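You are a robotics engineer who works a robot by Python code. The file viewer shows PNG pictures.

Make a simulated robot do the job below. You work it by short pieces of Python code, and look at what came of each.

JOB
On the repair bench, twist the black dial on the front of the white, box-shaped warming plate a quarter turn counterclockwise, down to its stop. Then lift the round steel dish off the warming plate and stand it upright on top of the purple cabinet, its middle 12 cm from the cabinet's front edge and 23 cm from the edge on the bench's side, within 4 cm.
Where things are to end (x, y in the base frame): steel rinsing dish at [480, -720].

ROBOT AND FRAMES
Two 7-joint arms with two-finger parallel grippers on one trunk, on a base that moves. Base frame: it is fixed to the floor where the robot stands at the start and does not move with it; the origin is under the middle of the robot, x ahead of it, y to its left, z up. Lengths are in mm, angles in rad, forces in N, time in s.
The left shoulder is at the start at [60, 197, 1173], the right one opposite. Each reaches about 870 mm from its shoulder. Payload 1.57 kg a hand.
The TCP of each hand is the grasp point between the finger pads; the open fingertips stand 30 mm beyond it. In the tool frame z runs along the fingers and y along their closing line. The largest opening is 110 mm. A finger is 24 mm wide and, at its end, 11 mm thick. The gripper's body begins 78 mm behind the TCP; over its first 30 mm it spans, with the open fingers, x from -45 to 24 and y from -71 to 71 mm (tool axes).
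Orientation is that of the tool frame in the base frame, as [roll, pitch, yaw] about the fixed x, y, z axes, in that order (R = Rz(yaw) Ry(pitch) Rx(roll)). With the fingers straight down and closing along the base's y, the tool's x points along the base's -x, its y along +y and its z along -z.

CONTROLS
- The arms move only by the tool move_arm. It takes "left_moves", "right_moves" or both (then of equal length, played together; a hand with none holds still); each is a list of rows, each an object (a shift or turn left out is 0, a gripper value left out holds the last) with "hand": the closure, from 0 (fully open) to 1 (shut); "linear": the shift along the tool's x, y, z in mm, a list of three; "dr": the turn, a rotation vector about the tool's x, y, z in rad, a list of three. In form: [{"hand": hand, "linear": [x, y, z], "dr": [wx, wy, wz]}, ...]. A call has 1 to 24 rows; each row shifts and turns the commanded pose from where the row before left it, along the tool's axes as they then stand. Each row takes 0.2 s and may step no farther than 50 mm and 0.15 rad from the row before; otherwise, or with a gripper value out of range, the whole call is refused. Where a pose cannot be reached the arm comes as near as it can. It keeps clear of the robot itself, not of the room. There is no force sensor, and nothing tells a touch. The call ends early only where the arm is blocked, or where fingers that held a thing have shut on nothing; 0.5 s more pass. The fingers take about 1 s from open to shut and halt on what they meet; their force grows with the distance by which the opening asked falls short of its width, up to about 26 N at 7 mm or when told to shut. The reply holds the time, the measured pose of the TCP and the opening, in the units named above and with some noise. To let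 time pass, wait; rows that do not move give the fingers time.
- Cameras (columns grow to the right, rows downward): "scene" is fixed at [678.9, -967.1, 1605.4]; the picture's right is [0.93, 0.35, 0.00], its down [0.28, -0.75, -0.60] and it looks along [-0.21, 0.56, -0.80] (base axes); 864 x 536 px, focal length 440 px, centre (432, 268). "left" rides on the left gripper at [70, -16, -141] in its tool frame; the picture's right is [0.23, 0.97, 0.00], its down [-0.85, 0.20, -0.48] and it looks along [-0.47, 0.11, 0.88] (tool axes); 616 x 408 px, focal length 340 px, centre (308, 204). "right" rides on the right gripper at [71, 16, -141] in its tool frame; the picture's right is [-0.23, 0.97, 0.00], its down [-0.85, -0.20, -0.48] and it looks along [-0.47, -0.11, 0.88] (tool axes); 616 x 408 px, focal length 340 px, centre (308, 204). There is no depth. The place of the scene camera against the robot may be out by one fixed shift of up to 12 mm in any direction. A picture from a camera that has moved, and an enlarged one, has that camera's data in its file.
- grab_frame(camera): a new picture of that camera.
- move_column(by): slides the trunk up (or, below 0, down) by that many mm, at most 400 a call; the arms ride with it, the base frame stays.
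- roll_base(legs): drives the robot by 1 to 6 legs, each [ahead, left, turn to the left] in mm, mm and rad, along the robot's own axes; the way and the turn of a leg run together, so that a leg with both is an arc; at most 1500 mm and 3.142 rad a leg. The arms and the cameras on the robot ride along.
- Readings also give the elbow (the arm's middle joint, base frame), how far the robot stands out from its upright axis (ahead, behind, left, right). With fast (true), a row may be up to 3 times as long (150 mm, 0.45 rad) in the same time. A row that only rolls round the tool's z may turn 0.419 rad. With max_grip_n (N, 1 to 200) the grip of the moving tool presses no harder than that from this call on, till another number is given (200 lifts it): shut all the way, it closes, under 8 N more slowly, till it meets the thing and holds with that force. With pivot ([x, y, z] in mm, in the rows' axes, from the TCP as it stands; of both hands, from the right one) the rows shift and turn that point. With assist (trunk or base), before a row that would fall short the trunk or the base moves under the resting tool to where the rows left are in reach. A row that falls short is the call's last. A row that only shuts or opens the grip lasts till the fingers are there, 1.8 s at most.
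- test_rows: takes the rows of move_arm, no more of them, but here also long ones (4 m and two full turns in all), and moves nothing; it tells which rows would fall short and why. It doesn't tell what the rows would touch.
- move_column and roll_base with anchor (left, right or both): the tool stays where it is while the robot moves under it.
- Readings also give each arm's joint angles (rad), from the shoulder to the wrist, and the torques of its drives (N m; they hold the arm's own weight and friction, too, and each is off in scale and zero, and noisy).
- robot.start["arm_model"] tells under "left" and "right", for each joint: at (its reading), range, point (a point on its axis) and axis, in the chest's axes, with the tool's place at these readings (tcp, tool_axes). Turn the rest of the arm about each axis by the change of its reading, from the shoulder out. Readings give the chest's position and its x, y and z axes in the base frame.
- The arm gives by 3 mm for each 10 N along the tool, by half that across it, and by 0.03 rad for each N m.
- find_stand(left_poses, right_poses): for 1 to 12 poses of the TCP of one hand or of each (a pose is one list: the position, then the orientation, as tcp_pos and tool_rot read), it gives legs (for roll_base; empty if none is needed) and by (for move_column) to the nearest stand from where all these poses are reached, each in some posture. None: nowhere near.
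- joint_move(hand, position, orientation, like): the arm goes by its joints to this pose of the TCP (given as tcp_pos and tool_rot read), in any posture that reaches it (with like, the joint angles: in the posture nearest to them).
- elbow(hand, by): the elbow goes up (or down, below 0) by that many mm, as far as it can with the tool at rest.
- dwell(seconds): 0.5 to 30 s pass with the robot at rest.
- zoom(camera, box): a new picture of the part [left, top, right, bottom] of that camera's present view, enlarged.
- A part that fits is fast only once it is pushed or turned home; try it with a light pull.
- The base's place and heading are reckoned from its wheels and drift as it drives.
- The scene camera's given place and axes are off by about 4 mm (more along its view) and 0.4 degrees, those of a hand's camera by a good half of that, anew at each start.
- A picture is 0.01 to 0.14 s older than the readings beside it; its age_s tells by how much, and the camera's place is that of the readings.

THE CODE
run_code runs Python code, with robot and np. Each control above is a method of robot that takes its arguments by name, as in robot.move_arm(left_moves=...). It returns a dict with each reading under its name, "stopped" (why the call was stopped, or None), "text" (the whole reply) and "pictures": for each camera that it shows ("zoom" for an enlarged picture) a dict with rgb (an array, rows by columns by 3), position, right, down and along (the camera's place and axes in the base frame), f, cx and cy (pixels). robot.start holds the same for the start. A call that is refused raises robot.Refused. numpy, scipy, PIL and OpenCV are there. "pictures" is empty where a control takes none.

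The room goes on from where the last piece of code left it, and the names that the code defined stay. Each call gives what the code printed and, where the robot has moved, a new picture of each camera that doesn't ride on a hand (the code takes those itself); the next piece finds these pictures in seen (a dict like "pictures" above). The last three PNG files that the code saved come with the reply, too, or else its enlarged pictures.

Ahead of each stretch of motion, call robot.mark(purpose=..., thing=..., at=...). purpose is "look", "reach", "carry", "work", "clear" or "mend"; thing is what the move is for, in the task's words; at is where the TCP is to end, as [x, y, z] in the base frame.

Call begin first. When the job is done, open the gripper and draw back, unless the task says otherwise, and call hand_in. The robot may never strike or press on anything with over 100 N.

Request:
begin()

```text
The code runs in /workdir/runs/start0.
time: 0.0
left_tcp_pos: [504.2, 29.5, 1004.4]
left_tool_rot: [3.14, -0.003, -3.141]
left_width: 110.1
left_joint angles: [-0.391, 0.602, -0.042, 1.621, 0.03, 0.916, 0.339]
left_joint torques: [0.93, -16.0, 0.05, -4.91, 0.17, -0.01, 0.06]
left_elbow: [248.2, 117.9, 1410.0]
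right_tcp_pos: [313.7, -405.7, 1017.9]
right_tool_rot: [3.14, 0.0, 3.141]
right_width: 109.9
right_joint angles: [0.719, 0.194, 0.035, 2.224, -0.009, 0.724, -0.679]
right_joint torques: [-0.4, -9.97, -0.79, -5.11, -0.12, -0.04, 0.02]
right_elbow: [132.1, -257.8, 1469.9]
trunk travel left (down, up): [-668.0, 322.0]
robot x, y, heading: [-1.7, -2.0, 0.002]
stands out: [556.0, 290.0, 283.0, 477.0]
chest position: [2.2, -1.8, 1173.2]
chest axes: [[1.0, 0.0, -0.0019], [0.0, 1.0, 0.0013], [0.0019, -0.0013, 1.0]]
at 0 s; pictures: scene
```

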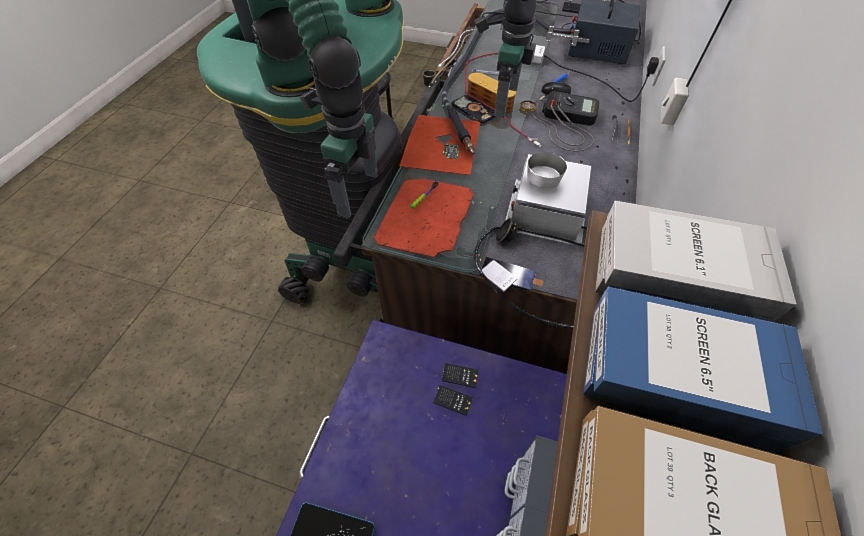

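```python
from PIL import Image
print({k:v for k,v in robot.start.items() if k not in('pictures','text')})
p=robot.start['pictures']['scene']
print({k:v for k,v in p.items() if k!='rgb'})
z=robot.zoom(camera='scene',box=[470,130,630,270])
Z1=z['pictures']['zoom']
print({k:v for k,v in Z1.items() if k!='rgb'}, Z1['rgb'].shape)
Image.fromarray(Z1['rgb']).save('z1.png')
L0=robot.grab_frame(camera='left')['pictures']['left']
R0=robot.grab_frame(camera='right')['pictures']['right']
Image.fromarray(L0['rgb']).save('l0.png');Image.fromarray(R0['rgb']).save('r0.png')
```

```text
{'stopped': None, 'time': 0.0, 'left_tcp_pos': [504.2, 29.5, 1004.4], 'left_tool_rot': [3.14, -0.003, -3.141], 'left_width': 110.1, 'left_joint angles': [-0.391, 0.602, -0.042, 1.621, 0.03, 0.916, 0.339], 'left_joint torques': [0.93, -16.0, 0.05, -4.91, 0.17, -0.01, 0.06], 'left_elbow': [248.2, 117.9, 1410.0], 'right_tcp_pos': [313.7, -405.7, 1017.9], 'right_tool_rot': [3.14, 0.0, 3.141], 'right_width': 109.9, 'right_joint angles': [0.719, 0.194, 0.035, 2.224, -0.009, 0.724, -0.679], 'right_joint torques': [-0.4, -9.97, -0.79, -5.11, -0.12, -0.04, 0.02], 'right_elbow': [132.1, -257.8, 1469.9], 'trunk travel left (down, up)': [-668.0, 322.0], 'robot x, y, heading': [-1.7, -2.0, 0.002], 'stands out': [556.0, 290.0, 283.0, 477.0], 'chest position': [2.2, -1.8, 1173.2], 'chest axes': [[1.0, 0.0, -0.0019], [0.0, 1.0, 0.0013], [0.0019, -0.0013, 1.0]], 'arm_model': {'left': {'at': [-0.39113, 0.60266, -0.04206, 1.62211, 0.03002, 0.91647, 0.33807], 'range': [[-2.25147, 2.25147], [-0.31416, 2.70526], [-2.56563, 2.56563], [0.03491, 2.56563], [-2.86234, 2.86234], [-2.00713, 2.00713], [-3.00197, 3.00197]], 'point': [[57.9, 198.6, -99.2], [57.8, 198.8, 0.8], [106.4, 178.7, 77.7], [247.6, 122.2, 237.1], [341.8, 87.9,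 205.3], [499.7, 32.3, 77.8], [499.9, 32.2, 7.8]], 'axis': [[-0.0019, 0.0013, 1.0], [0.3813, 0.9245, -0.0005], [-0.5224, 0.215, -0.8251], [0.3489, 0.9369, 0.0233], [-0.7502, 0.2643, 0.6061], [0.3318, 0.9433, -0.0006], [-0.0029, 0.0017, 1.0]], 'slides': [False, False, False, False, False, False, False], 'tcp': [500.4, 31.9, -165.2], 'tool_axes': [[-1.0, 0.0001, -0.0029], [0.0001, 1.0, -0.0017], [0.0029, -0.0017, -1.0]]}, 'right': {'at': [0.71942, 0.19286, 0.03491, 2.22372, -0.00942, 0.72414, -0.67823], 'range': [[-2.25147, 2.25147], [-0.31416, 2.70526], [-2.56563, 2.56563], [0.03491, 2.56563], [-2.86234, 2.86234], [-2.00713, 2.00713], [-3.00197, 3.00197]], 'point': [[57.9, -195.8, -98.7], [57.7, -195.6, 1.3], [71.0, -207.3, 92.8], [129.0, -256.5, 299.6], [200.7, -314.6, 249.3], [309.7, -402.3, 92.1], [309.9, -402.4, 22.1]], 'axis': [[0.0019, -0.0013, -1.0], [0.659, 0.7521, 0.0003], [0.1423, -0.125, 0.9819], [0.6328, 0.7743, 0.0069], [0.5181, -0.4168, -0.7469], [0.6274, 0.7787, 0.0006], [0.0028, -0.0015, -1.0]], 'slides': [False, False, False, False, False, False, False], 'tcp': [310.3, -402.7, -150.9], 'tool_axes': [[-1.0, 0.0, -0.0028], [0.0, 1.0, -0.0015], [0.0028, -0.0015, -1.0]]}}}
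{'position': array([ 678.9, -967.1, 1605.4]), 'right': array([0.9348, 0.355 , 0.    ]), 'down': array([ 0.285 , -0.7503, -0.5965]), 'along': array([-0.2118,  0.5576, -0.8026]), 'f': 439.9, 'cx': 432.0, 'cy': 268.0, 'age_s': 0.032}
{'position': array([ 678.9, -967.1, 1605.4]), 'right': array([0.9348, 0.355 , 0.    ]), 'down': array([ 0.285 , -0.7503, -0.5965]), 'along': array([-0.2118,  0.5576, -0.8026]), 'f': 1684.2, 'cx': -19.8, 'cy': 528.3, 'age_s': 0.032} (536, 864, 3)
at 0 s; pictures: z1.png, l0.png, r0.png
```

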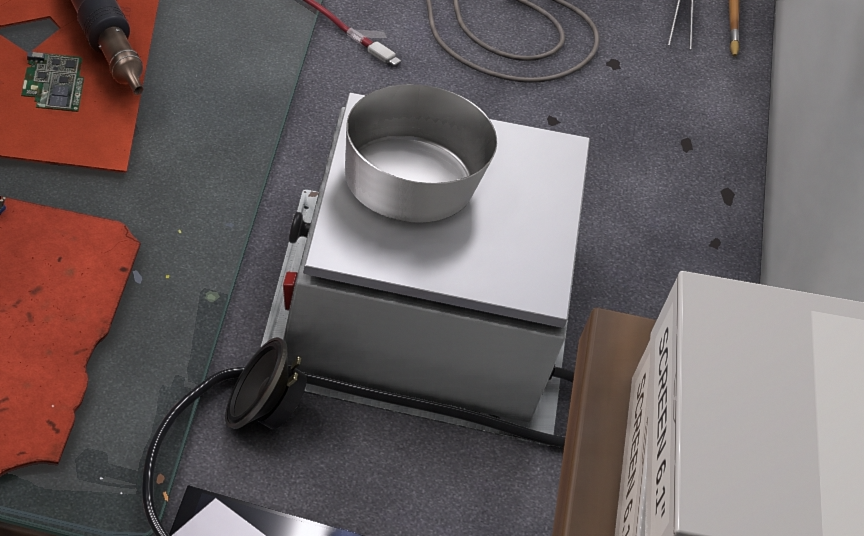

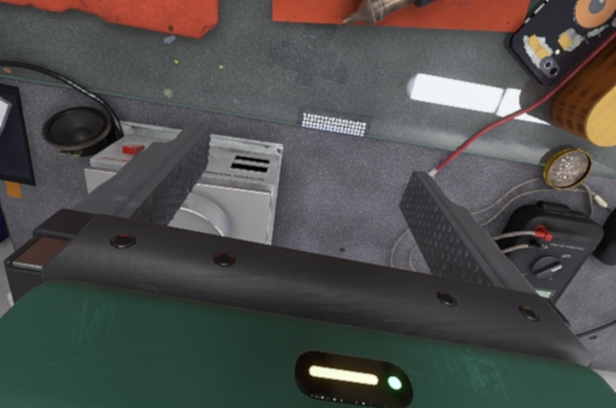

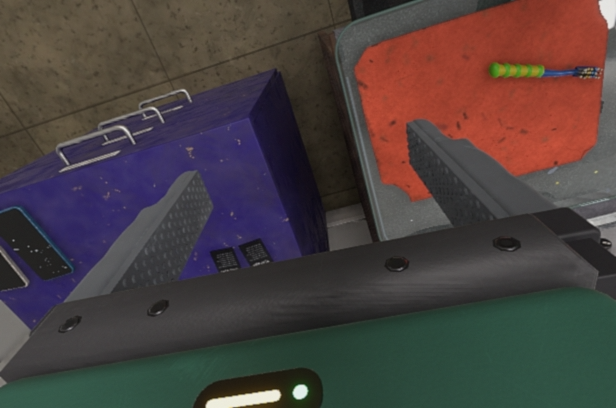

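```python
def zm(cam,box,name):
    z=robot.zoom(camera=cam,box=box)['pictures']['zoom']
    Image.fromarray(z['rgb']).save(name+'.png')
    print(name,{k:v for k,v in z.items() if k!='rgb'}, z['rgb'].shape)
    return z
Z2=zm('left',[60,90,300,250],'z2')
Z3=zm('scene',[490,165,570,235],'z3')
Z4=zm('scene',[340,100,640,330],'z4')
for P in (L0,R0): print({k:v for k,v in P.items() if k!='rgb'})
```

```text
z2 {'position': array([ 434.,   14., 1146.]), 'right': array([-2.267e-01,  9.740e-01, -3.000e-04]), 'down': array([0.856 , 0.1995, 0.4769]), 'along': array([ 0.4645,  0.1079, -0.8789]), 'f': 867.8, 'cx': 634.4, 'cy': 290.7, 'age_s': 0.023} (408, 616, 3)
z3 {'position': array([ 678.9, -967.1, 1605.4]), 'right': array([0.9348, 0.355 , 0.    ]), 'down': array([ 0.285 , -0.7503, -0.5965]), 'along': array([-0.2118,  0.5576, -0.8026]), 'f': 3368.3, 'cx': -318.4, 'cy': 788.7, 'age_s': 0.032} (536, 864, 3)
z4 {'position': array([ 678.9, -967.1, 1605.4]), 'right': array([0.9348, 0.355 , 0.    ]), 'down': array([ 0.285 , -0.7503, -0.5965]), 'along': array([-0.2118,  0.5576, -0.8026]), 'f': 1025.1, 'cx': 296.8, 'cy': 391.5, 'age_s': 0.032} (536, 864, 3)
{'position': array([ 434.,   14., 1146.]), 'right': array([-2.267e-01,  9.740e-01, -3.000e-04]), 'down': array([0.856 , 0.1995, 0.4769]), 'along': array([ 0.4645,  0.1079, -0.8789]), 'f': 340.3, 'cx': 308.0, 'cy': 204.0, 'age_s': 0.023}
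{'position': array([ 245.1, -388.4, 1157.6]), 'right': array([0.228 , 0.9736, 0.0014]), 'down': array([ 0.8554, -0.2009,  0.4774]), 'along': array([ 0.4651, -0.1076, -0.8787]), 'f': 340.3, 'cx': 308.0, 'cy': 204.0, 'age_s': 0.04}
at 0 s; pictures: z2.png, z3.png, z4.png
```

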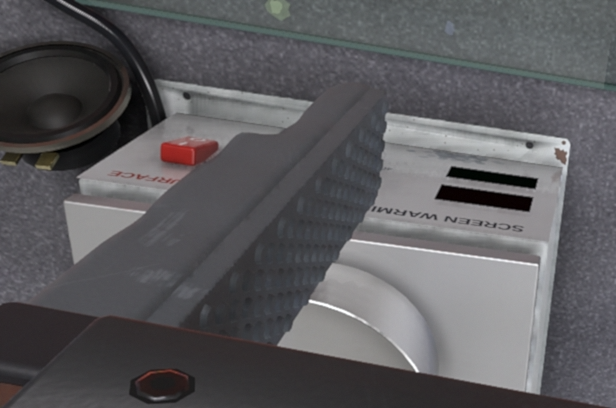

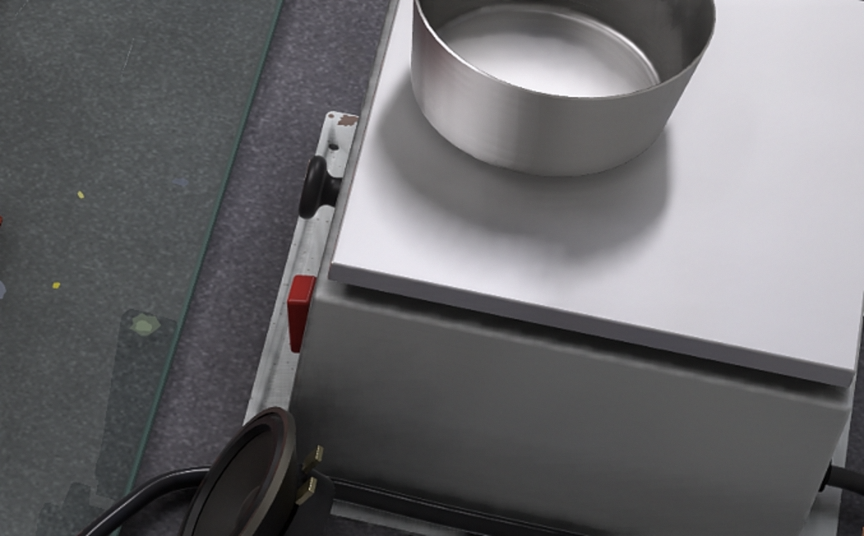

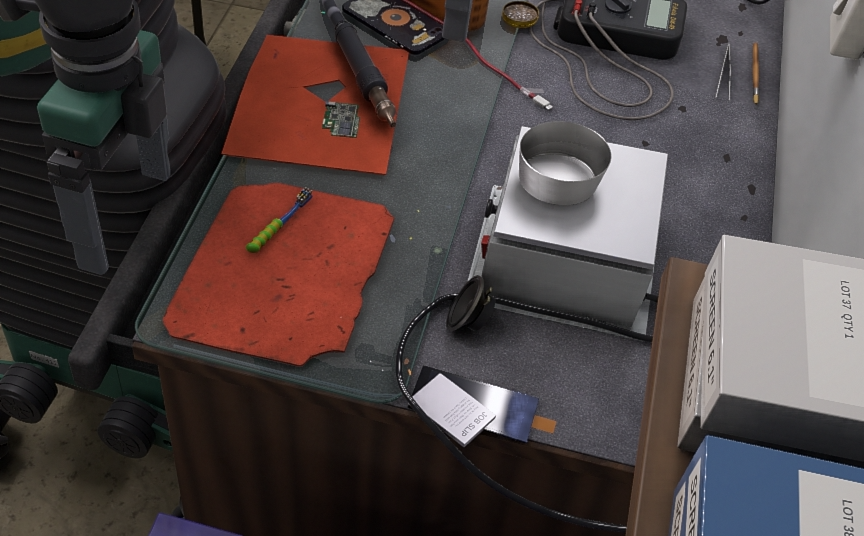

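```python
S0=robot.start['pictures']['scene']
def ray(P,u,v):
    d=np.array(P['along'])+(u-P['cx'])/P['f']*np.array(P['right'])+(v-P['cy'])/P['f']*np.array(P['down'])
    return np.array(P['position'],float),d/np.linalg.norm(d)
def tri(*obs):
    A=np.zeros((3,3));b=np.zeros(3);rs=[]
    for P,u,v in obs:
        o,d=ray(P,u,v);M=np.eye(3)-np.outer(d,d);A+=M;b+=M@o;rs.append((o,M))
    x=np.linalg.solve(A,b)
    return x.round(1),[round(float(np.linalg.norm(M@(x-o))),1) for o,M in rs]
def onz(P,u,v,z):
    o,d=ray(P,u,v);return (o+d*(z-o[2])/d[2]).round(1)
def proj(P,x):
    d=np.array(x,float)-P['position'];z=d@P['along']
    return np.array([P['cx']+P['f']*(d@P['right'])/z,P['cy']+P['f']*(d@P['down'])/z]).round(1)
print('rust',tri((Z3,348,120),(Z2,562,155)))
print('screw',tri((Z3,333,147),(Z2,529,145)))
print('top FL',tri((Z1,350,94),(Z2,539,265)))
print('top FR',tri((Z3,330,264),(Z2,65,202)))
print('dot',tri((Z3,80,195),(L0,221,67)),tri((Z3,56,285),(L0,176,62)))
print('red',tri((Z3,290,303),(Z2,161,150)))
print('cab corner',tri((S0,372,321),(R0,249,117)))
print('brush',tri((Z4,251,248),(R0,490,70)))
print('batt',tri((S0,445,364),(R0,261,239)))
Z5=zm('scene',[260,290,600,536],'z5')
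Z6=zm('right',[0,60,340,320],'z6')
```

```text
rust (array([577.1,  10.8, 746.4]), [3.5, 3.5])
screw (array([575.6,  -5.6, 746.4]), [3.6, 3.6])
top FL (array([587.7,  10.8, 842.9]), [3.7, 3.7])
top FR (array([ 600.8, -166.7,  843.5]), [4.4, 4.4])
dot (array([496.4, -68.7, 750.5]), [3.4, 3.4]) (array([ 502. , -116.4,  751. ]), [3.6, 3.6])
red (array([ 589.2, -149.4,  805.5]), [4.7, 4.7])
cab corner (array([ 347.6, -505.6,  646.8]), [3.9, 3.9])
brush (array([ 336.3, -208.6,  764.4]), [1.8, 1.8])
batt (array([ 557.7, -550.9,  654. ]), [4.8, 4.8])
z5 {'position': array([ 678.9, -967.1, 1605.4]), 'right': array([0.9348, 0.355 , 0.    ]), 'down': array([ 0.285 , -0.7503, -0.5965]), 'along': array([-0.2118,  0.5576, -0.8026]), 'f': 958.5, 'cx': 436.4, 'cy': -47.9, 'age_s': 0.032} (536, 864, 3)
z6 {'position': array([ 245.1, -388.4, 1157.6]), 'right': array([0.228 , 0.9736, 0.0014]), 'down': array([ 0.8554, -0.2009,  0.4774]), 'along': array([ 0.4651, -0.1076, -0.8787]), 'f': 534.0, 'cx': 483.3, 'cy': 226.0, 'age_s': 0.04} (408, 616, 3)
at 0 s; pictures: z5.png, z6.png
```

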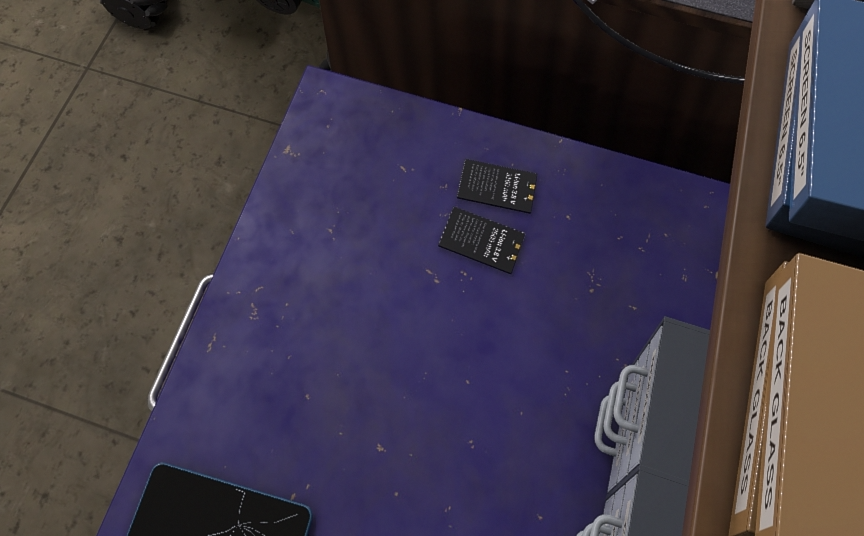

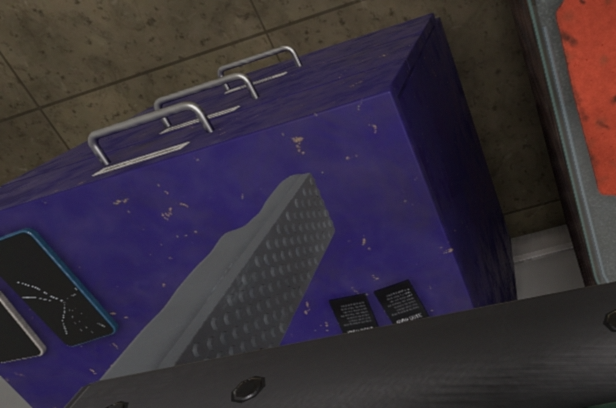

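```python
for z in (630,640,650,660): print(z,onz(Z6,391,91,z),onz(Z5,306,67,z), onz(Z6,0,208,z), onz(Z5,98,535,z),onz(Z5,728,183,z),onz(Z6,476,303,z))
from scipy.optimize import least_squares
from scipy.spatial.transform import Rotation as Rot
pairs=[((Z3,348,120),(Z2,562,155)),((Z3,333,147),(Z2,529,145)),((Z1,350,94),(Z2,539,265)),((Z3,330,264),(Z2,65,202)),((Z3,80,195),(L0,221,67)),((Z3,56,285),(L0,176,62)),
((Z5,306,67),(Z6,391,91)),((Z5,290,151),(Z6,298,142)),((Z5,464,159),(Z6,409,279)),((Z5,457,199),(Z6,373,291)),((Z5,454,208),(Z6,365,293)),((Z5,439,246),(Z6,329,299)),((Z5,460,109),(Z6,449,250)),((Z5,211,344),(Z6,122,202))]
def adj(P,t,r):
    Q=dict(P);R=Rot.from_rotvec(r).as_matrix()
    Q['position']=np.array(P['position'])+t
    for k in('right','down','along'):Q[k]=R@np.array(P[k])
    return Q
def res(x):
    out=[]
    for a,b in pairs:
        o1,d1=ray(adj(a[0],x[:3],x[3:6]),*a[1:])
        k=6 if b[0]['position'][1]>-100 else 12
        o2,d2=ray(adj(b[0],x[k:k+3],x[k+3:k+6]),*b[1:])
        n=np.cross(d1,d2);n/=np.linalg.norm(n);out.append((o1-o2)@n/0.8)
    sig=np.array([7]*3+[.005]*3+([1.5]*3+[.003]*3)*2)
    return np.r_[out,x/sig]
s=least_squares(res,np.zeros(18));print(s.x.round(4),res(s.x)[:len(pairs)].round(1))
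X=s.x
for a,b in pairs:
    k=6 if b[0]['position'][1]>-100 else 12
    print(tri((adj(a[0],X[:3],X[3:6]),*a[1:]),(adj(b[0],X[k:k+3],X[k+3:k+6]),*b[1:])))
```

```text
630 [ 355.6 -507.2  630. ] [ 338.8 -499.1  630. ] [ 380.5 -966.6  630. ] [ 370.5 -987.2  630. ] [ 824.5 -467.3  630. ] [ 626.4 -486.   630. ]
640 [ 353.5 -505.   640. ] [ 342.3 -503.9  640. ] [ 377.9 -955.6  640. ] [ 373.6 -987.   640. ] [ 823.  -472.5  640. ] [ 619.2 -484.2  640. ]
650 [ 351.4 -502.7  650. ] [ 345.7 -508.7  650. ] [ 375.3 -944.7  650. ] [ 376.8 -986.8  650. ] [ 821.5 -477.6  650. ] [ 612.  -482.3  650. ]
660 [ 349.4 -500.4  660. ] [ 349.2 -513.5  660. ] [ 372.8 -933.7  660. ] [ 379.9 -986.6  660. ] [ 820.  -482.7  660. ] [ 604.7 -480.5  660. ]
[ 5.3668e+00  3.1265e+00  2.0683e+00  5.0000e-04  6.0000e-04 -1.0000e-03
 -3.3150e-01 -1.3490e-01 -9.4400e-02  1.0000e-03 -4.0000e-04 -2.5000e-03
  8.5100e-02 -8.7000e-03 -6.0000e-04 -5.0000e-04 -1.0000e-04  1.6000e-03] [-0.5 -0.3 -0.1  1.3 -0.4  0.2  2.3 -2.8  1.7 -0.3  0.2 -1.2 -0.8  0.9]
(array([579.7,  12.1, 748.7]), [0.2, 0.2])
(array([578.2,  -4.2, 748.9]), [0.1, 0.1])
(array([590.5,  12.1, 844.6]), [0.1, 0.1])
(array([ 603.1, -165. ,  845.4]), [0.5, 0.5])
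(array([498.9, -67. , 753.7]), [0.2, 0.2])
(array([ 504.4, -114.3,  754.1]), [0.1, 0.1])
(array([ 351. , -503.3,  650.6]), [0.9, 0.9])
(array([ 379.1, -606. ,  654.6]), [1.1, 1.1])
(array([ 558.3, -547.6,  655. ]), [0.7, 0.7])
(array([ 566. , -592.5,  654.2]), [0.1, 0.1])
(array([ 566.5, -602.6,  654. ]), [0.1, 0.1])
(array([ 565.7, -645.7,  653.8]), [0.5, 0.5])
(array([ 533.2, -493.4,  653.5]), [0.3, 0.3])
(array([ 397.4, -810.8,  655.6]), [0.4, 0.4])
at 0 s; pictures: none, as the robot has not moved
```

```python
Z7=zm('scene',[515,140,580,195],'z7')
Z8=zm('scene',[280,60,420,230],'z8')
Z9=zm('scene',[450,0,590,130],'z9')
def SA(P): return adj(P,X[:3],X[3:6])
for z in (780,790,800,810,820): print(z,onz(SA(Z3),312,186,z))
```

```text
z7 {'position': array([ 678.9, -967.1, 1605.4]), 'right': array([0.9348, 0.355 , 0.    ]), 'down': array([ 0.285 , -0.7503, -0.5965]), 'along': array([-0.2118,  0.5576, -0.8026]), 'f': 4287.0, 'cx': -693.6, 'cy': 1247.4, 'age_s': 0.032} (536, 864, 3)
z8 {'position': array([ 678.9, -967.1, 1605.4]), 'right': array([0.9348, 0.355 , 0.    ]), 'down': array([ 0.285 , -0.7503, -0.5965]), 'along': array([-0.2118,  0.5576, -0.8026]), 'f': 1387.0, 'cx': 690.5, 'cy': 655.8, 'age_s': 0.032} (536, 864, 3)
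z9 {'position': array([ 678.9, -967.1, 1605.4]), 'right': array([0.9348, 0.355 , 0.    ]), 'down': array([ 0.285 , -0.7503, -0.5965]), 'along': array([-0.2118,  0.5576, -0.8026]), 'f': 1813.7, 'cx': 69.2, 'cy': 1105.0, 'age_s': 0.032} (536, 864, 3)
780 [580.1 -61.1 780. ]
790 [581.3 -72.  790. ]
800 [582.6 -82.9 800. ]
810 [583.9 -93.9 810. ]
820 [ 585.1 -104.8  820. ]
at 0 s; pictures: z7.png, z8.png, z9.png
```

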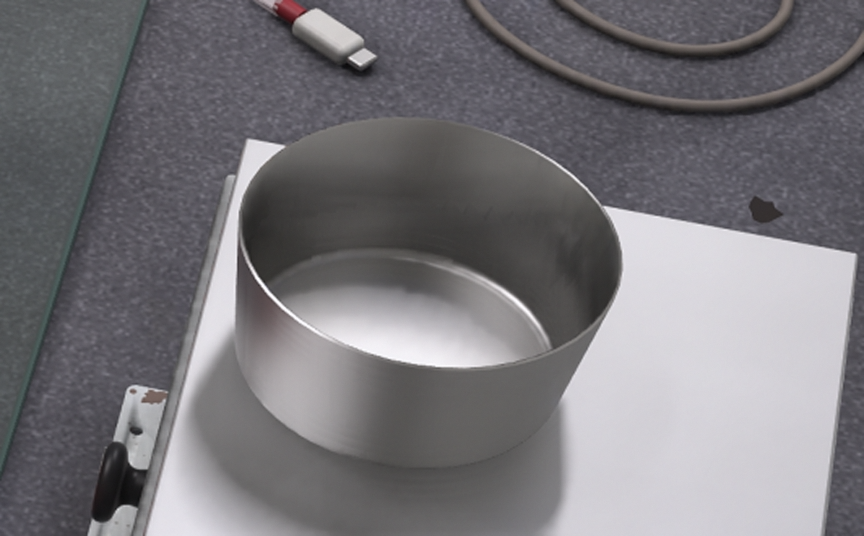

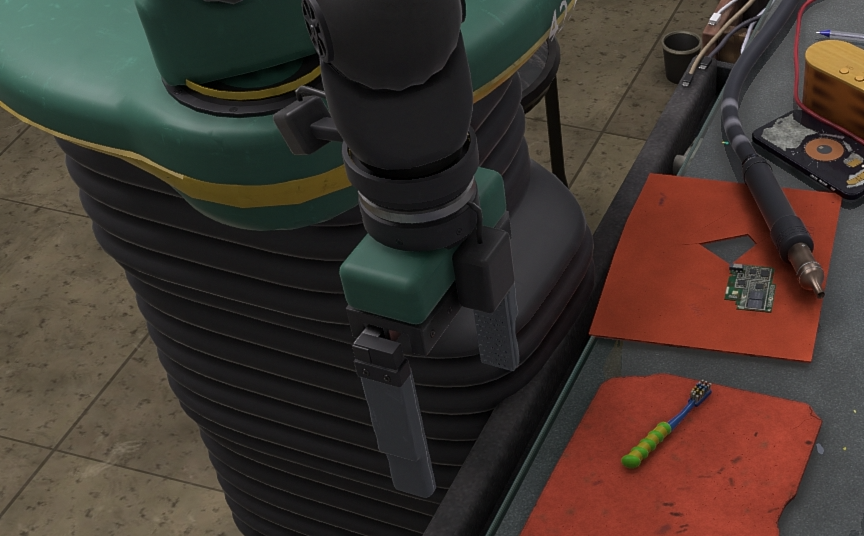

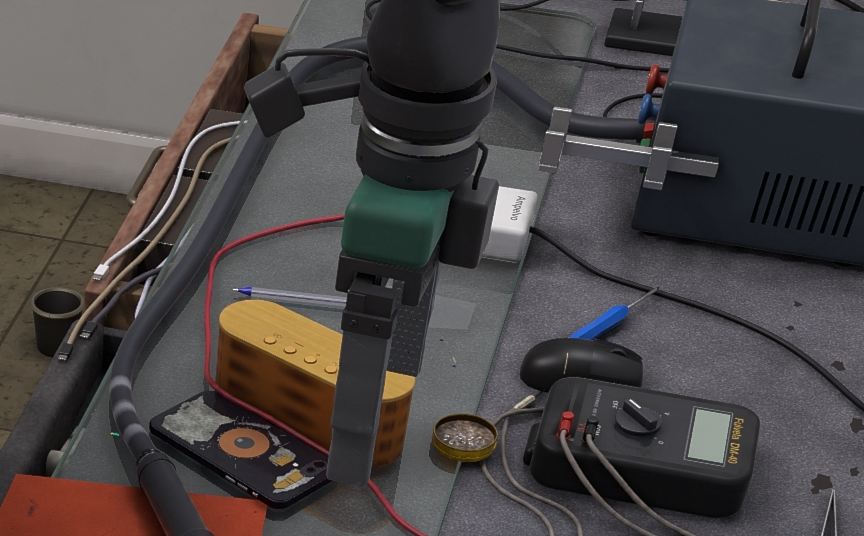

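```python
def LA(P): return adj(P,X[6:9],X[9:12])
rim=[(238,222),(260,173),(330,128),(400,117),(480,128),(560,165),(605,207),(622,262),(600,322),(540,355),(460,368),(380,359),(300,322),(255,275)]
bot=[(260,400),(330,448),(420,467),(500,456),(545,422)]
rimL=[(310,301),(360,318),(400,347),(418,371)]
def r2(p):
    cx,cy,zr,r,rb=p
    def dd(P,u,v,z):
        o,d=ray(P,u,v);q=o+d*(z-o[2])/d[2];return np.hypot(q[0]-cx,q[1]-cy)
    return [dd(SA(Z7),u,v,zr)-r for u,v in rim]+[dd(SA(Z7),u,v,846)-rb for u,v in bot]+[dd(LA(Z2),u,v,zr)-r for u,v in rimL]
s=least_squares(r2,[640,-50,890,48,44]);print(s.x.round(1),np.round(s.fun,1))
def RM(rpy): return Rot.from_euler('xyz',rpy).as_matrix()
def RPY(R): return Rot.from_matrix(R).as_euler('xyz')
def rows_from(p0,R0_,poses):
    rows=[];p=np.array(p0,float);R=R0_
    for q,Q,h in poses:
        r={'linear':[float(v) for v in R.T@(q-p)],'dr':[float(v) for v in Rot.from_matrix(R.T@Q).as_rotvec()]}
        if h is not None:r['hand']=float(h)
        rows.append(r);p=np.array(q,float);R=Q
    return rows
def slerp(Ra,Rb,t): return Ra@Rot.from_rotvec(t*Rot.from_matrix(Ra.T@Rb).as_rotvec()).as_matrix()
yaw=np.radians(4.0)
ax=np.array([np.cos(yaw),np.sin(yaw),0]);lat=np.array([-np.sin(yaw),np.cos(yaw),0]);up=np.array([0,0,1.])
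def dialR(th,ph):
    th=np.radians(th);z=ax*np.cos(th)-up*np.sin(th);y=lat;R=np.c_[np.cross(y,z),y,z]
    return Rot.from_rotvec(-ax*np.radians(ph)).as_matrix()@R
K=np.array([582,-78,795.]);cpt=np.array([-4,0,22.])
st=robot.start
for th in (45,55):
  for ph0 in (-45,-35):
    poses=[]
    R=dialR(th,ph0);poses.append((K-R@(cpt+[0,0,60]),R,0.6));poses.append((K-R@cpt,R,0.6))
    for ph in np.linspace(ph0,ph0+100,6)[1:]:
        R=dialR(th,ph);poses.append((K-R@cpt,R,None))
    t=robot.test_rows(left_moves=rows_from(st['left_tcp_pos'],RM(st['left_tool_rot']),poses))
    print(th,ph0,poses[0][0].round(),t['text'])
```

```text
[648.1 -62.  885.8  48.2  41.2] [ 0.5 -0.4 -0.   0.4  0.1 -0.3  0.1 -0.4  0.4 -0.5 -0.3  0.5  0.5  0.2
  0.2 -0.7 -0.6  0.6  0.4 -0.3 -0.1  0.1 -0.3]
45 -45 [ 524. -121.  834.] left hand would fall short: row 1, 6, 7 (row 1: the arm would meet the robot's body; short by 19.0 mm and 0.087 rad; another posture of the arm reaches the last pose; with assist the robot looks for a place from which the rows are in reach)
45 -35 [ 524. -114.  840.] left hand would fall short: row 6, 7 (row 6: joint 5, 7 at its end (1 is at the shoulder); short by 5.0 mm and 0.279 rad; another posture of the arm reaches the last pose; with assist the robot looks for a place from which the rows are in reach)
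55 -45 [ 535. -127.  841.] left hand would fall short: row 1, 2, 7 (row 1: the arm would meet the robot's body; short by 33.0 mm and 0.14 rad; another posture of the arm reaches the last pose; with assist the robot looks for a place from which the rows are in reach)
55 -35 [ 534. -119.  848.] left hand would fall short: row 7 (row 7: the arm would meet the robot's body; short by 4.0 mm and 0.279 rad; another posture of the arm reaches the last pose; with assist the robot looks for a place from which the rows are in reach)
at 0 s; pictures: scene
```

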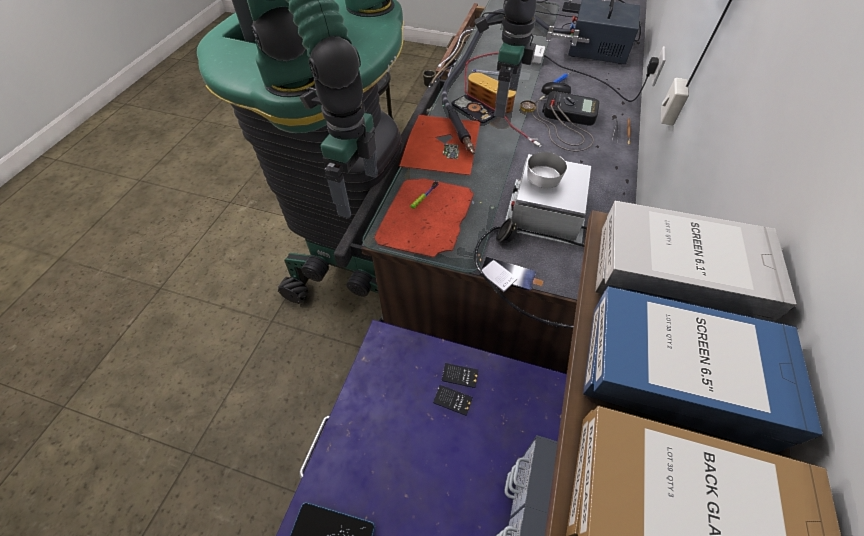

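```python
for th in (40,50,60):
  for ph0 in (-55,-48,-40):
    poses=[]
    R=dialR(th,ph0);poses.append((K-R@(cpt+[0,0,60]),R,0.6));poses.append((K-R@cpt,R,0.6))
    for ph in np.linspace(ph0,ph0+100,11)[1:]:
        R=dialR(th,ph);poses.append((K-R@cpt,R,None))
    poses.append((K-R@(cpt+[0,0,40]),R,0.6))
    t=robot.test_rows(right_moves=rows_from(st['right_tcp_pos'],RM(st['right_tool_rot']),poses))
    print(th,ph0,poses[0][0].round(),t['text'])
print(t)
```

```text
40 -55 [ 520. -123.  823.] every row is in reach
40 -48 [ 519. -119.  828.] every row is in reach
40 -40 [ 519. -114.  833.] every row is in reach
50 -55 [ 530. -131.  830.] every row is in reach
50 -48 [ 529. -127.  835.] every row is in reach
50 -40 [ 529. -121.  841.] every row is in reach
60 -55 [ 542. -137.  835.] right hand would fall short: row 9, 10, 11, 12, 13 (row 9: the arm would meet the other arm; short by 3.0 mm and 0.175 rad; the last pose is in reach with the trunk moved by 50.0 mm; with assist the robot looks for a place from which the rows are in reach)
60 -48 [ 541. -132.  841.] right hand would fall short: row 8, 9, 10, 11, 12, 13 (row 8: the arm would meet the other arm; short by 2.0 mm and 0.122 rad; the last pose is in reach with the trunk moved by -100.0 mm; with assist the robot looks for a place from which the rows are in reach)
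60 -40 [ 541. -125.  848.] right hand would fall short: row 7, 8, 9, 10, 11, 12, 13 (row 7: the arm would meet the other arm; short by 2.0 mm and 0.087 rad; the last pose is in reach with the trunk moved by -200.0 mm; with assist the robot looks for a place from which the rows are in reach)
{'stopped': None, 'text': 'right hand would fall short: row 7, 8, 9, 10, 11, 12, 13 (row 7: the arm would meet the other arm; short by 2.0 mm and 0.087 rad; the last pose is in reach with the trunk moved by -200.0 mm; with assist the robot looks for a place from which the rows are in reach)', 'right hand would fall short': 'row 7, 8, 9, 10, 11, 12, 13 (row 7: the arm would meet the other arm; short by 2.0 mm and 0.087 rad; the last pose is in reach with the trunk moved by -200.0 mm; with assist the robot looks for a place from which the rows are in reach)', 'pictures': {}}
at 0 s; pictures: scene
```

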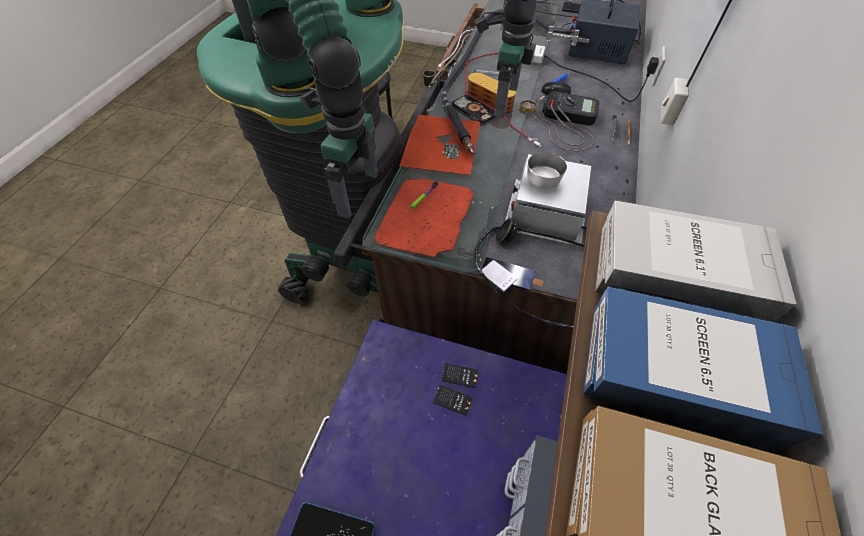

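```python
def ease(t): return t*t*(3-2*t)*0.6+0.4*t
def line(p0,Ra,p1,Rb,n,h0=None,h1=None):
    out=[]
    for i in range(1,n+1):
        t=ease(i/n)
        out.append((np.array(p0)+(np.array(p1)-np.array(p0))*t,slerp(Ra,Rb,t),None if h1 is None else h0+(h1-h0)*i/n))
    return out
def show(r):
    for k in ('stopped','time','right_tcp_pos','right_tool_rot','right_width','right_joint angles','right_joint torques','right_elbow','left_tcp_pos','chest position'): print(k,r.get(k))
pR=np.array(st['right_tcp_pos']);RR=RM(st['right_tool_rot']);pL=np.array(st['left_tcp_pos']);RL=RM(st['left_tool_rot'])
R1=dialR(50,-48);p1=K-R1@(cpt+[0,0,85])
rr=rows_from(pR,RR,line(pR,RR,p1,R1,11,0,0.55));ll=rows_from(pL,RL,line(pL,RL,[495,160,1025],RL,11))
t=robot.test_rows(right_moves=rr,left_moves=ll);print(p1,t['text'])
if 'every row' in t['text']:
    robot.mark(purpose='reach',thing='black dial of the warming plate',at=[float(v) for v in p1])
    r=robot.move_arm(right_moves=rr,left_moves=ll);show(r);pR,RR=p1,R1
    print(r['pictures'].keys())
    L1=robot.grab_frame(camera='left')['pictures']['left'];Rp1=robot.grab_frame(camera='right')['pictures']['right']
    Image.fromarray(L1['rgb']).save('l1.png');Image.fromarray(Rp1['rgb']).save('r1.png')
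    print(proj(L1,K),proj(Rp1,K))
```

```text
[ 514.44835426 -141.87018216  848.1260293 ] every row is in reach
stopped None
time 3.5
right_tcp_pos [514.7, -142.3, 851.0]
right_tool_rot [2.176, 0.442, 2.653]
right_width 49.7
right_joint angles [1.333, 1.726, 1.021, 2.08, 0.707, -0.171, -1.625]
right_joint torques [-0.36, -12.09, 7.35, 2.74, -0.14, 0.96, 0.09]
right_elbow [161.6, -485.7, 1107.6]
left_tcp_pos [494.3, 160.5, 1026.2]
chest position [2.4, -1.5, 1173.2]
dict_keys([])
[ 77.3 126. ] [308.5 134.7]
at 4 s; pictures: scene, l1.png, r1.png
```

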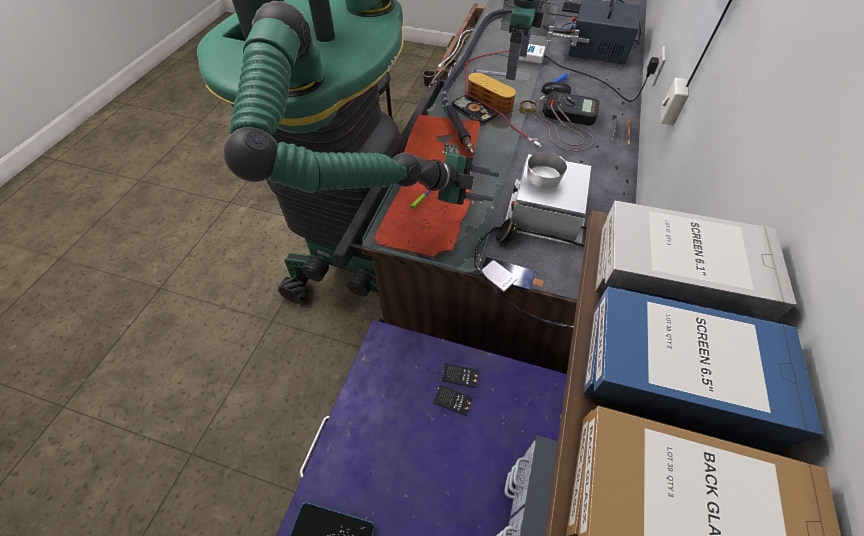

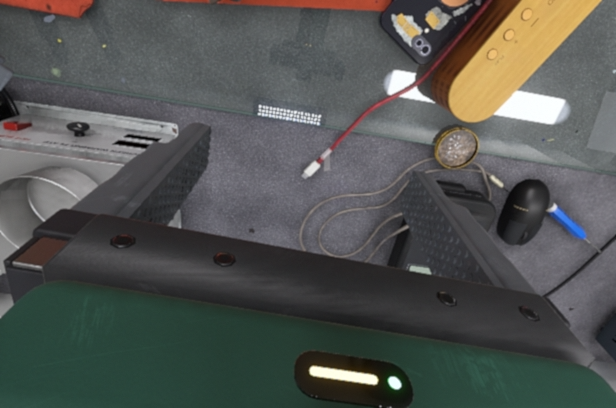

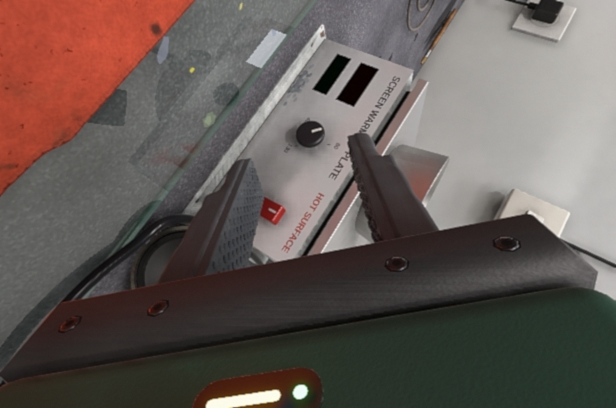

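```python
A1=zm('right',[260,100,362,168],'a1')
A2=zm('left',[28,95,130,163],'a2')
A3=zm('right',[170,10,470,270],'a3')
```

```text
a1 {'position': array([ 373.5, -186.8,  902.9]), 'right': array([0.1383, 0.5531, 0.8216]), 'down': array([ 0.4037, -0.789 ,  0.4633]), 'along': array([ 0.9045,  0.2675, -0.3324]), 'f': 2041.8, 'cx': 290.0, 'cy': 624.0, 'age_s': 0.032} (408, 616, 3)
a2 {'position': array([ 423.1,  145.5, 1165.6]), 'right': array([-0.2267,  0.9739,  0.0012]), 'down': array([0.8552, 0.1984, 0.4788]), 'along': array([ 0.4661,  0.1097, -0.8779]), 'f': 2041.8, 'cx': 1682.0, 'cy': 654.0, 'age_s': 0.048} (408, 616, 3)
a3 {'position': array([ 373.5, -186.8,  902.9]), 'right': array([0.1383, 0.5531, 0.8216]), 'down': array([ 0.4037, -0.789 ,  0.4633]), 'along': array([ 0.9045,  0.2675, -0.3324]), 'f': 534.0, 'cx': 289.2, 'cy': 304.4, 'age_s': 0.032} (408, 616, 3)
at 4 s; pictures: a1.png, a2.png, a3.png
```

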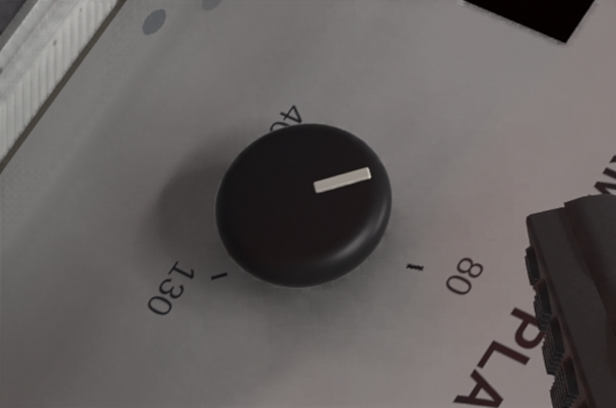

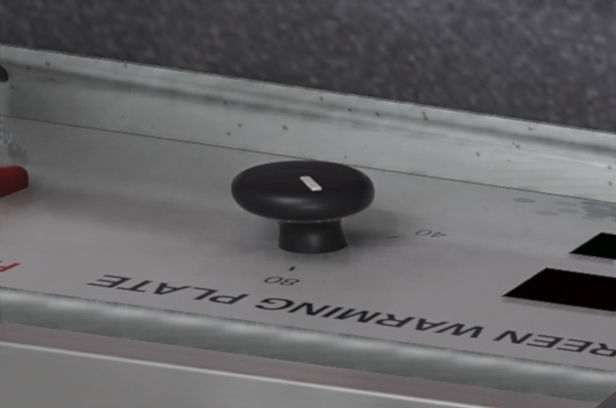

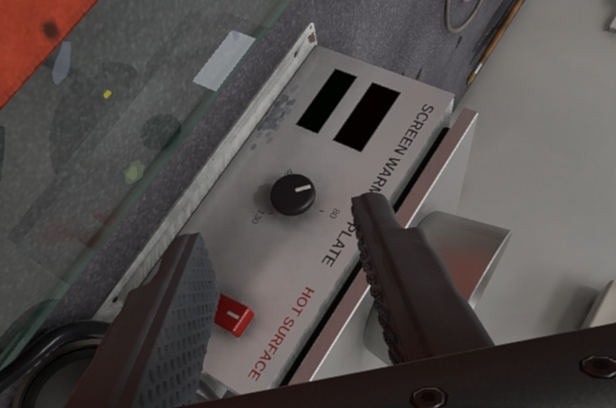

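```python
print('knob',tri((A1,304,205),(A2,303,191)),tri((A1,304,205),(LA(A2),303,191),(SA(Z3),312,186)))
print('tick80',tri((A1,415,267),(A2,292,268)))
print('ptr in',tri((A1,315,188),(A2,305,178)),'out',tri((A1,370,174),(A2,317,190)))
print('disp',tri((A1,565,43),(A2,502,297)))
print('40',tri((A1,286,119),(A2,431,234)))
print('topFL',tri((A3,478,110),(Z2,539,265)),'rust',tri((A3,312,38),(Z2,562,155)),'dot',tri((A3,107,94),(L0,221,67)))
Kc=tri((A1,304,205),(A2,303,191))[0]
print('diam',143/2041.8*((Kc-A2['position'])@A2['along']), 178/2041.8*((Kc-A1['position'])@A1['along']))
def onplane(P,u,v,p,n):
    o,d=ray(P,u,v);return o+d*((p-o)@n)/(d@n)
F=tri((A1,415,267),(A2,292,268))[0]
for nm,uv in dict(t80=(415,267),t130=(219,276),n80=(464,277),n130=(171,289),n40=(286,119)).items():
    q=onplane(A1,*uv,F,ax)-Kc;print(nm,round(q@ax,1),round(q@lat,1),round(q[2],1),np.degrees(np.arctan2(q@lat,q[2])).round(1))
a=onplane(A1,315,188,Kc-4*ax,ax);b=onplane(A1,370,174,Kc-4*ax,ax);q=b-a;print('pointer',np.degrees(np.arctan2(q@lat,q[2])),a-Kc)
print(RPY(RR),r['right_tool_rot'],pR,r['right_tcp_pos'])
# finger geometry in tool frame
pm=np.array(r['right_tcp_pos']);Rm=RM(r['right_tool_rot'])
for y in(-24.85,24.85):
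  for x in (12,-12):
    print(x,y,proj(A3,pm+Rm@np.array([x,y,30])),proj(A3,pm+Rm@np.array([x,y,0])))
for uv in [(353,198),(351,215),(355,245),(361,273),(388,358)]: print(uv,(Rm.T@(onplane(A3,*uv,pm+Rm[:,1]*24.85,Rm[:,1])-pm)).round(1))
for uv in [(199,235),(208,255),(217,282),(215,320)]: print(uv,(Rm.T@(onplane(A3,*uv,pm-Rm[:,1]*24.85,Rm[:,1])-pm)).round(1))
A4=zm('right',[170,140,320,290],'a4')
A5=zm('scene',[430,140,560,240],'a5')
A6=zm('left',[380,150,520,290],'a6')
```

```text
knob (array([582.5, -76.7, 795.7]), [0.0, 0.0]) (array([582. , -77.1, 795.4]), [0.6, 0.3, 0.5])
tick80 (array([592.4, -72.5, 808.4]), [0.2, 0.2])
ptr in (array([579.4, -75.5, 797. ]), [0.1, 0.1]) out (array([579.1, -70.6, 802. ]), [0.2, 0.2])
disp (array([589.2, -35.6, 808.5]), [0.0, 0.0])
40 (array([591.6, -61.8, 781.5]), [0.2, 0.2])
topFL (array([588.8,  12.7, 847. ]), [0.6, 0.6]) rust (array([579.4,  12.1, 749.4]), [0.0, 0.0]) dot (array([517.5, -87.3, 720.5]), [17.9, 17.9])
diam 26.239513189342727 22.15415042609462
t80 10.2 3.4 12.8 14.7
t130 10.2 -9.6 -9.2 -133.8
n80 10.2 5.0 19.2 14.7
n130 10.2 -14.1 -13.8 -134.3
n40 10.2 14.4 -14.5 135.1
pointer 43.521031290872784 [-4.04915457  0.56325999  1.90577486]
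[2.17460959 0.44461336 2.65383365] [2.176, 0.442, 2.653] [ 514.44835426 -141.87018216  848.1260293 ] [514.7, -142.3, 851.0]
12 -24.85 [213.8 239.8] [201.  278.6]
-12 -24.85 [233.4 300.8] [224.6 346.7]
12 24.85 [359.2 207.5] [371.8 241.9]
-12 24.85 [370.7 272.2] [384.2 314.9]
(353, 198) [ 5.8 24.8 59.5]
(351, 215) [-18.2  24.9 107.5]
(355, 245) [-42.7  24.8 128. ]
(361, 273) [-54.6  24.9 117.3]
(388, 358) [-40.2  24.9  17.4]
(199, 235) [ 20.4 -24.8  13.4]
(208, 255) [ 12.4 -24.9  16.1]
(217, 282) [  2.7 -24.8  16.2]
(215, 320) [ -2.  -24.9  -0.4]
a4 {'position': array([ 373.5, -186.8,  902.9]), 'right': array([0.1383, 0.5531, 0.8216]), 'down': array([ 0.4037, -0.789 ,  0.4633]), 'along': array([ 0.9045,  0.2675, -0.3324]), 'f': 925.6, 'cx': 479.4, 'cy': 174.1, 'age_s': 0.032} (408, 616, 3)
a5 {'position': array([ 678.9, -967.1, 1605.4]), 'right': array([0.9348, 0.355 , 0.    ]), 'down': array([ 0.285 , -0.7503, -0.5965]), 'along': array([-0.2118,  0.5576, -0.8026]), 'f': 2357.8, 'cx': 94.3, 'cy': 686.1, 'age_s': 0.024} (536, 864, 3)
a6 {'position': array([ 423.1,  145.5, 1165.6]), 'right': array([-0.2267,  0.9739,  0.0012]), 'down': array([0.8552, 0.1984, 0.4788]), 'along': array([ 0.4661,  0.1097, -0.8779]), 'f': 991.8, 'cx': -105.8, 'cy': 157.4, 'age_s': 0.048} (408, 616, 3)
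at 4 s; pictures: a4.png, a5.png, a6.png
```

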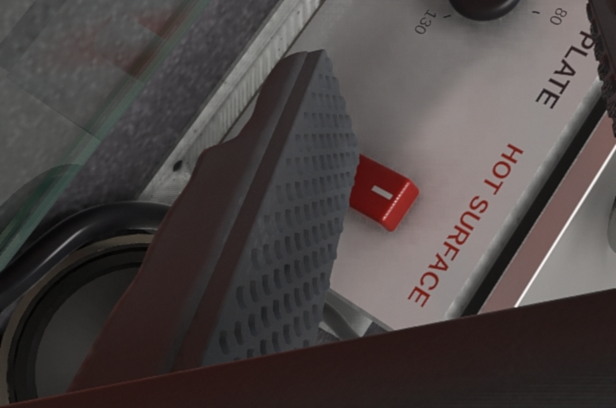

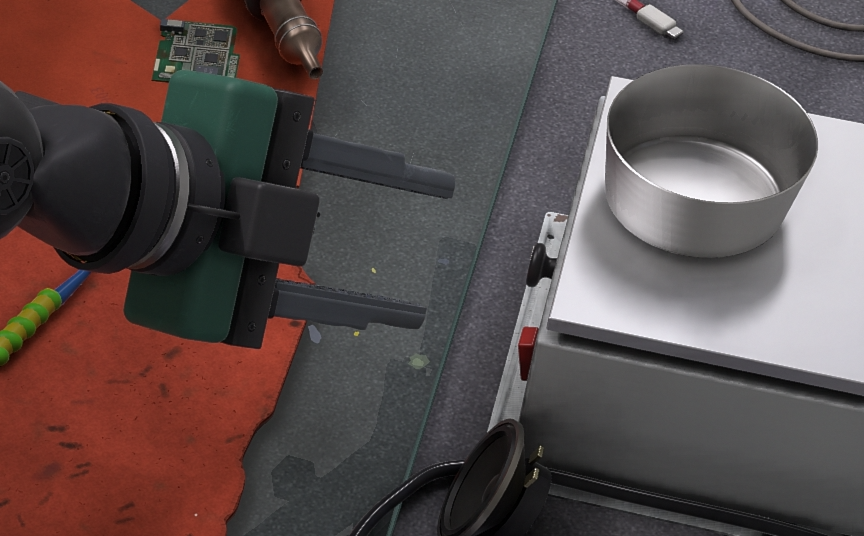

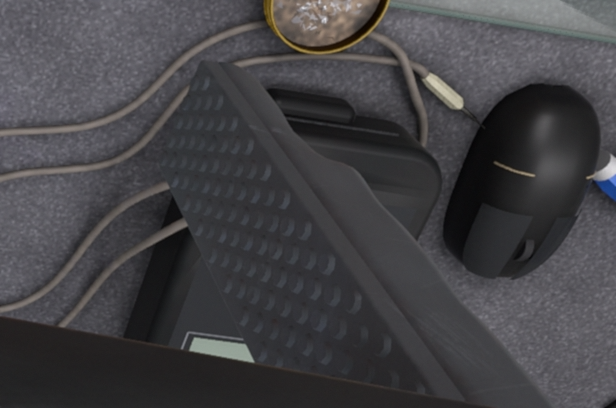

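```python
gs=[robot.grab_frame(camera='right') for i in range(4)]
print(gs[0].keys());print([g['pictures']['right']['position'] for g in gs])
print('cam in tool',Rm.T@(A3['position']-pm),[ (Rm.T@A3[k]).round(4) for k in('right','down','along')])
pm0=np.array(st['right_tcp_pos']);Rm0=RM(st['right_tool_rot'])
print('cam in tool0',Rm0.T@(R0['position']-pm0),[ (Rm0.T@R0[k]).round(4) for k in('right','down','along')])
def crop(P,box,s,name):
    im=Image.fromarray(P['rgb']).crop(box);im=im.resize((im.width*s,im.height*s),Image.BICUBIC);im=Image.fromarray((255*(np.array(im)/255.)**0.6).astype('uint8'));im.save(name+'.png')
crop(R0,(380,100,480,200),6,'c1')
B1=robot.zoom(camera='right',box=[200,140,302,208])['pictures']['zoom'];crop(B1,(0,0,616,408),1,'b1')
B2=robot.zoom(camera='right',box=[310,120,412,188])['pictures']['zoom'];crop(B2,(0,0,616,408),1,'b2')
```

```text
dict_keys(['stopped', 'text', 'taken', 'pictures'])
[array([ 373.5, -186.8,  902.9]), array([ 373.5, -186.8,  902.9]), array([ 373.5, -186.8,  902.9]), array([ 373.5, -186.8,  902.9])]
cam in tool [  71.61655025   15.0290824  -138.76777873] [array([-2.272e-01,  9.739e-01, -9.000e-04]), array([-0.8551, -0.1998, -0.4785]), array([-0.4662, -0.1079,  0.8781])]
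cam in tool0 [  68.61024086   17.48181265 -139.67233468] [array([-2.274e-01,  9.737e-01,  2.000e-04]), array([-0.8555, -0.1996, -0.4777]), array([-0.4652, -0.1087,  0.8785])]
at 4 s; pictures: c1.png, b1.png, b2.png
```

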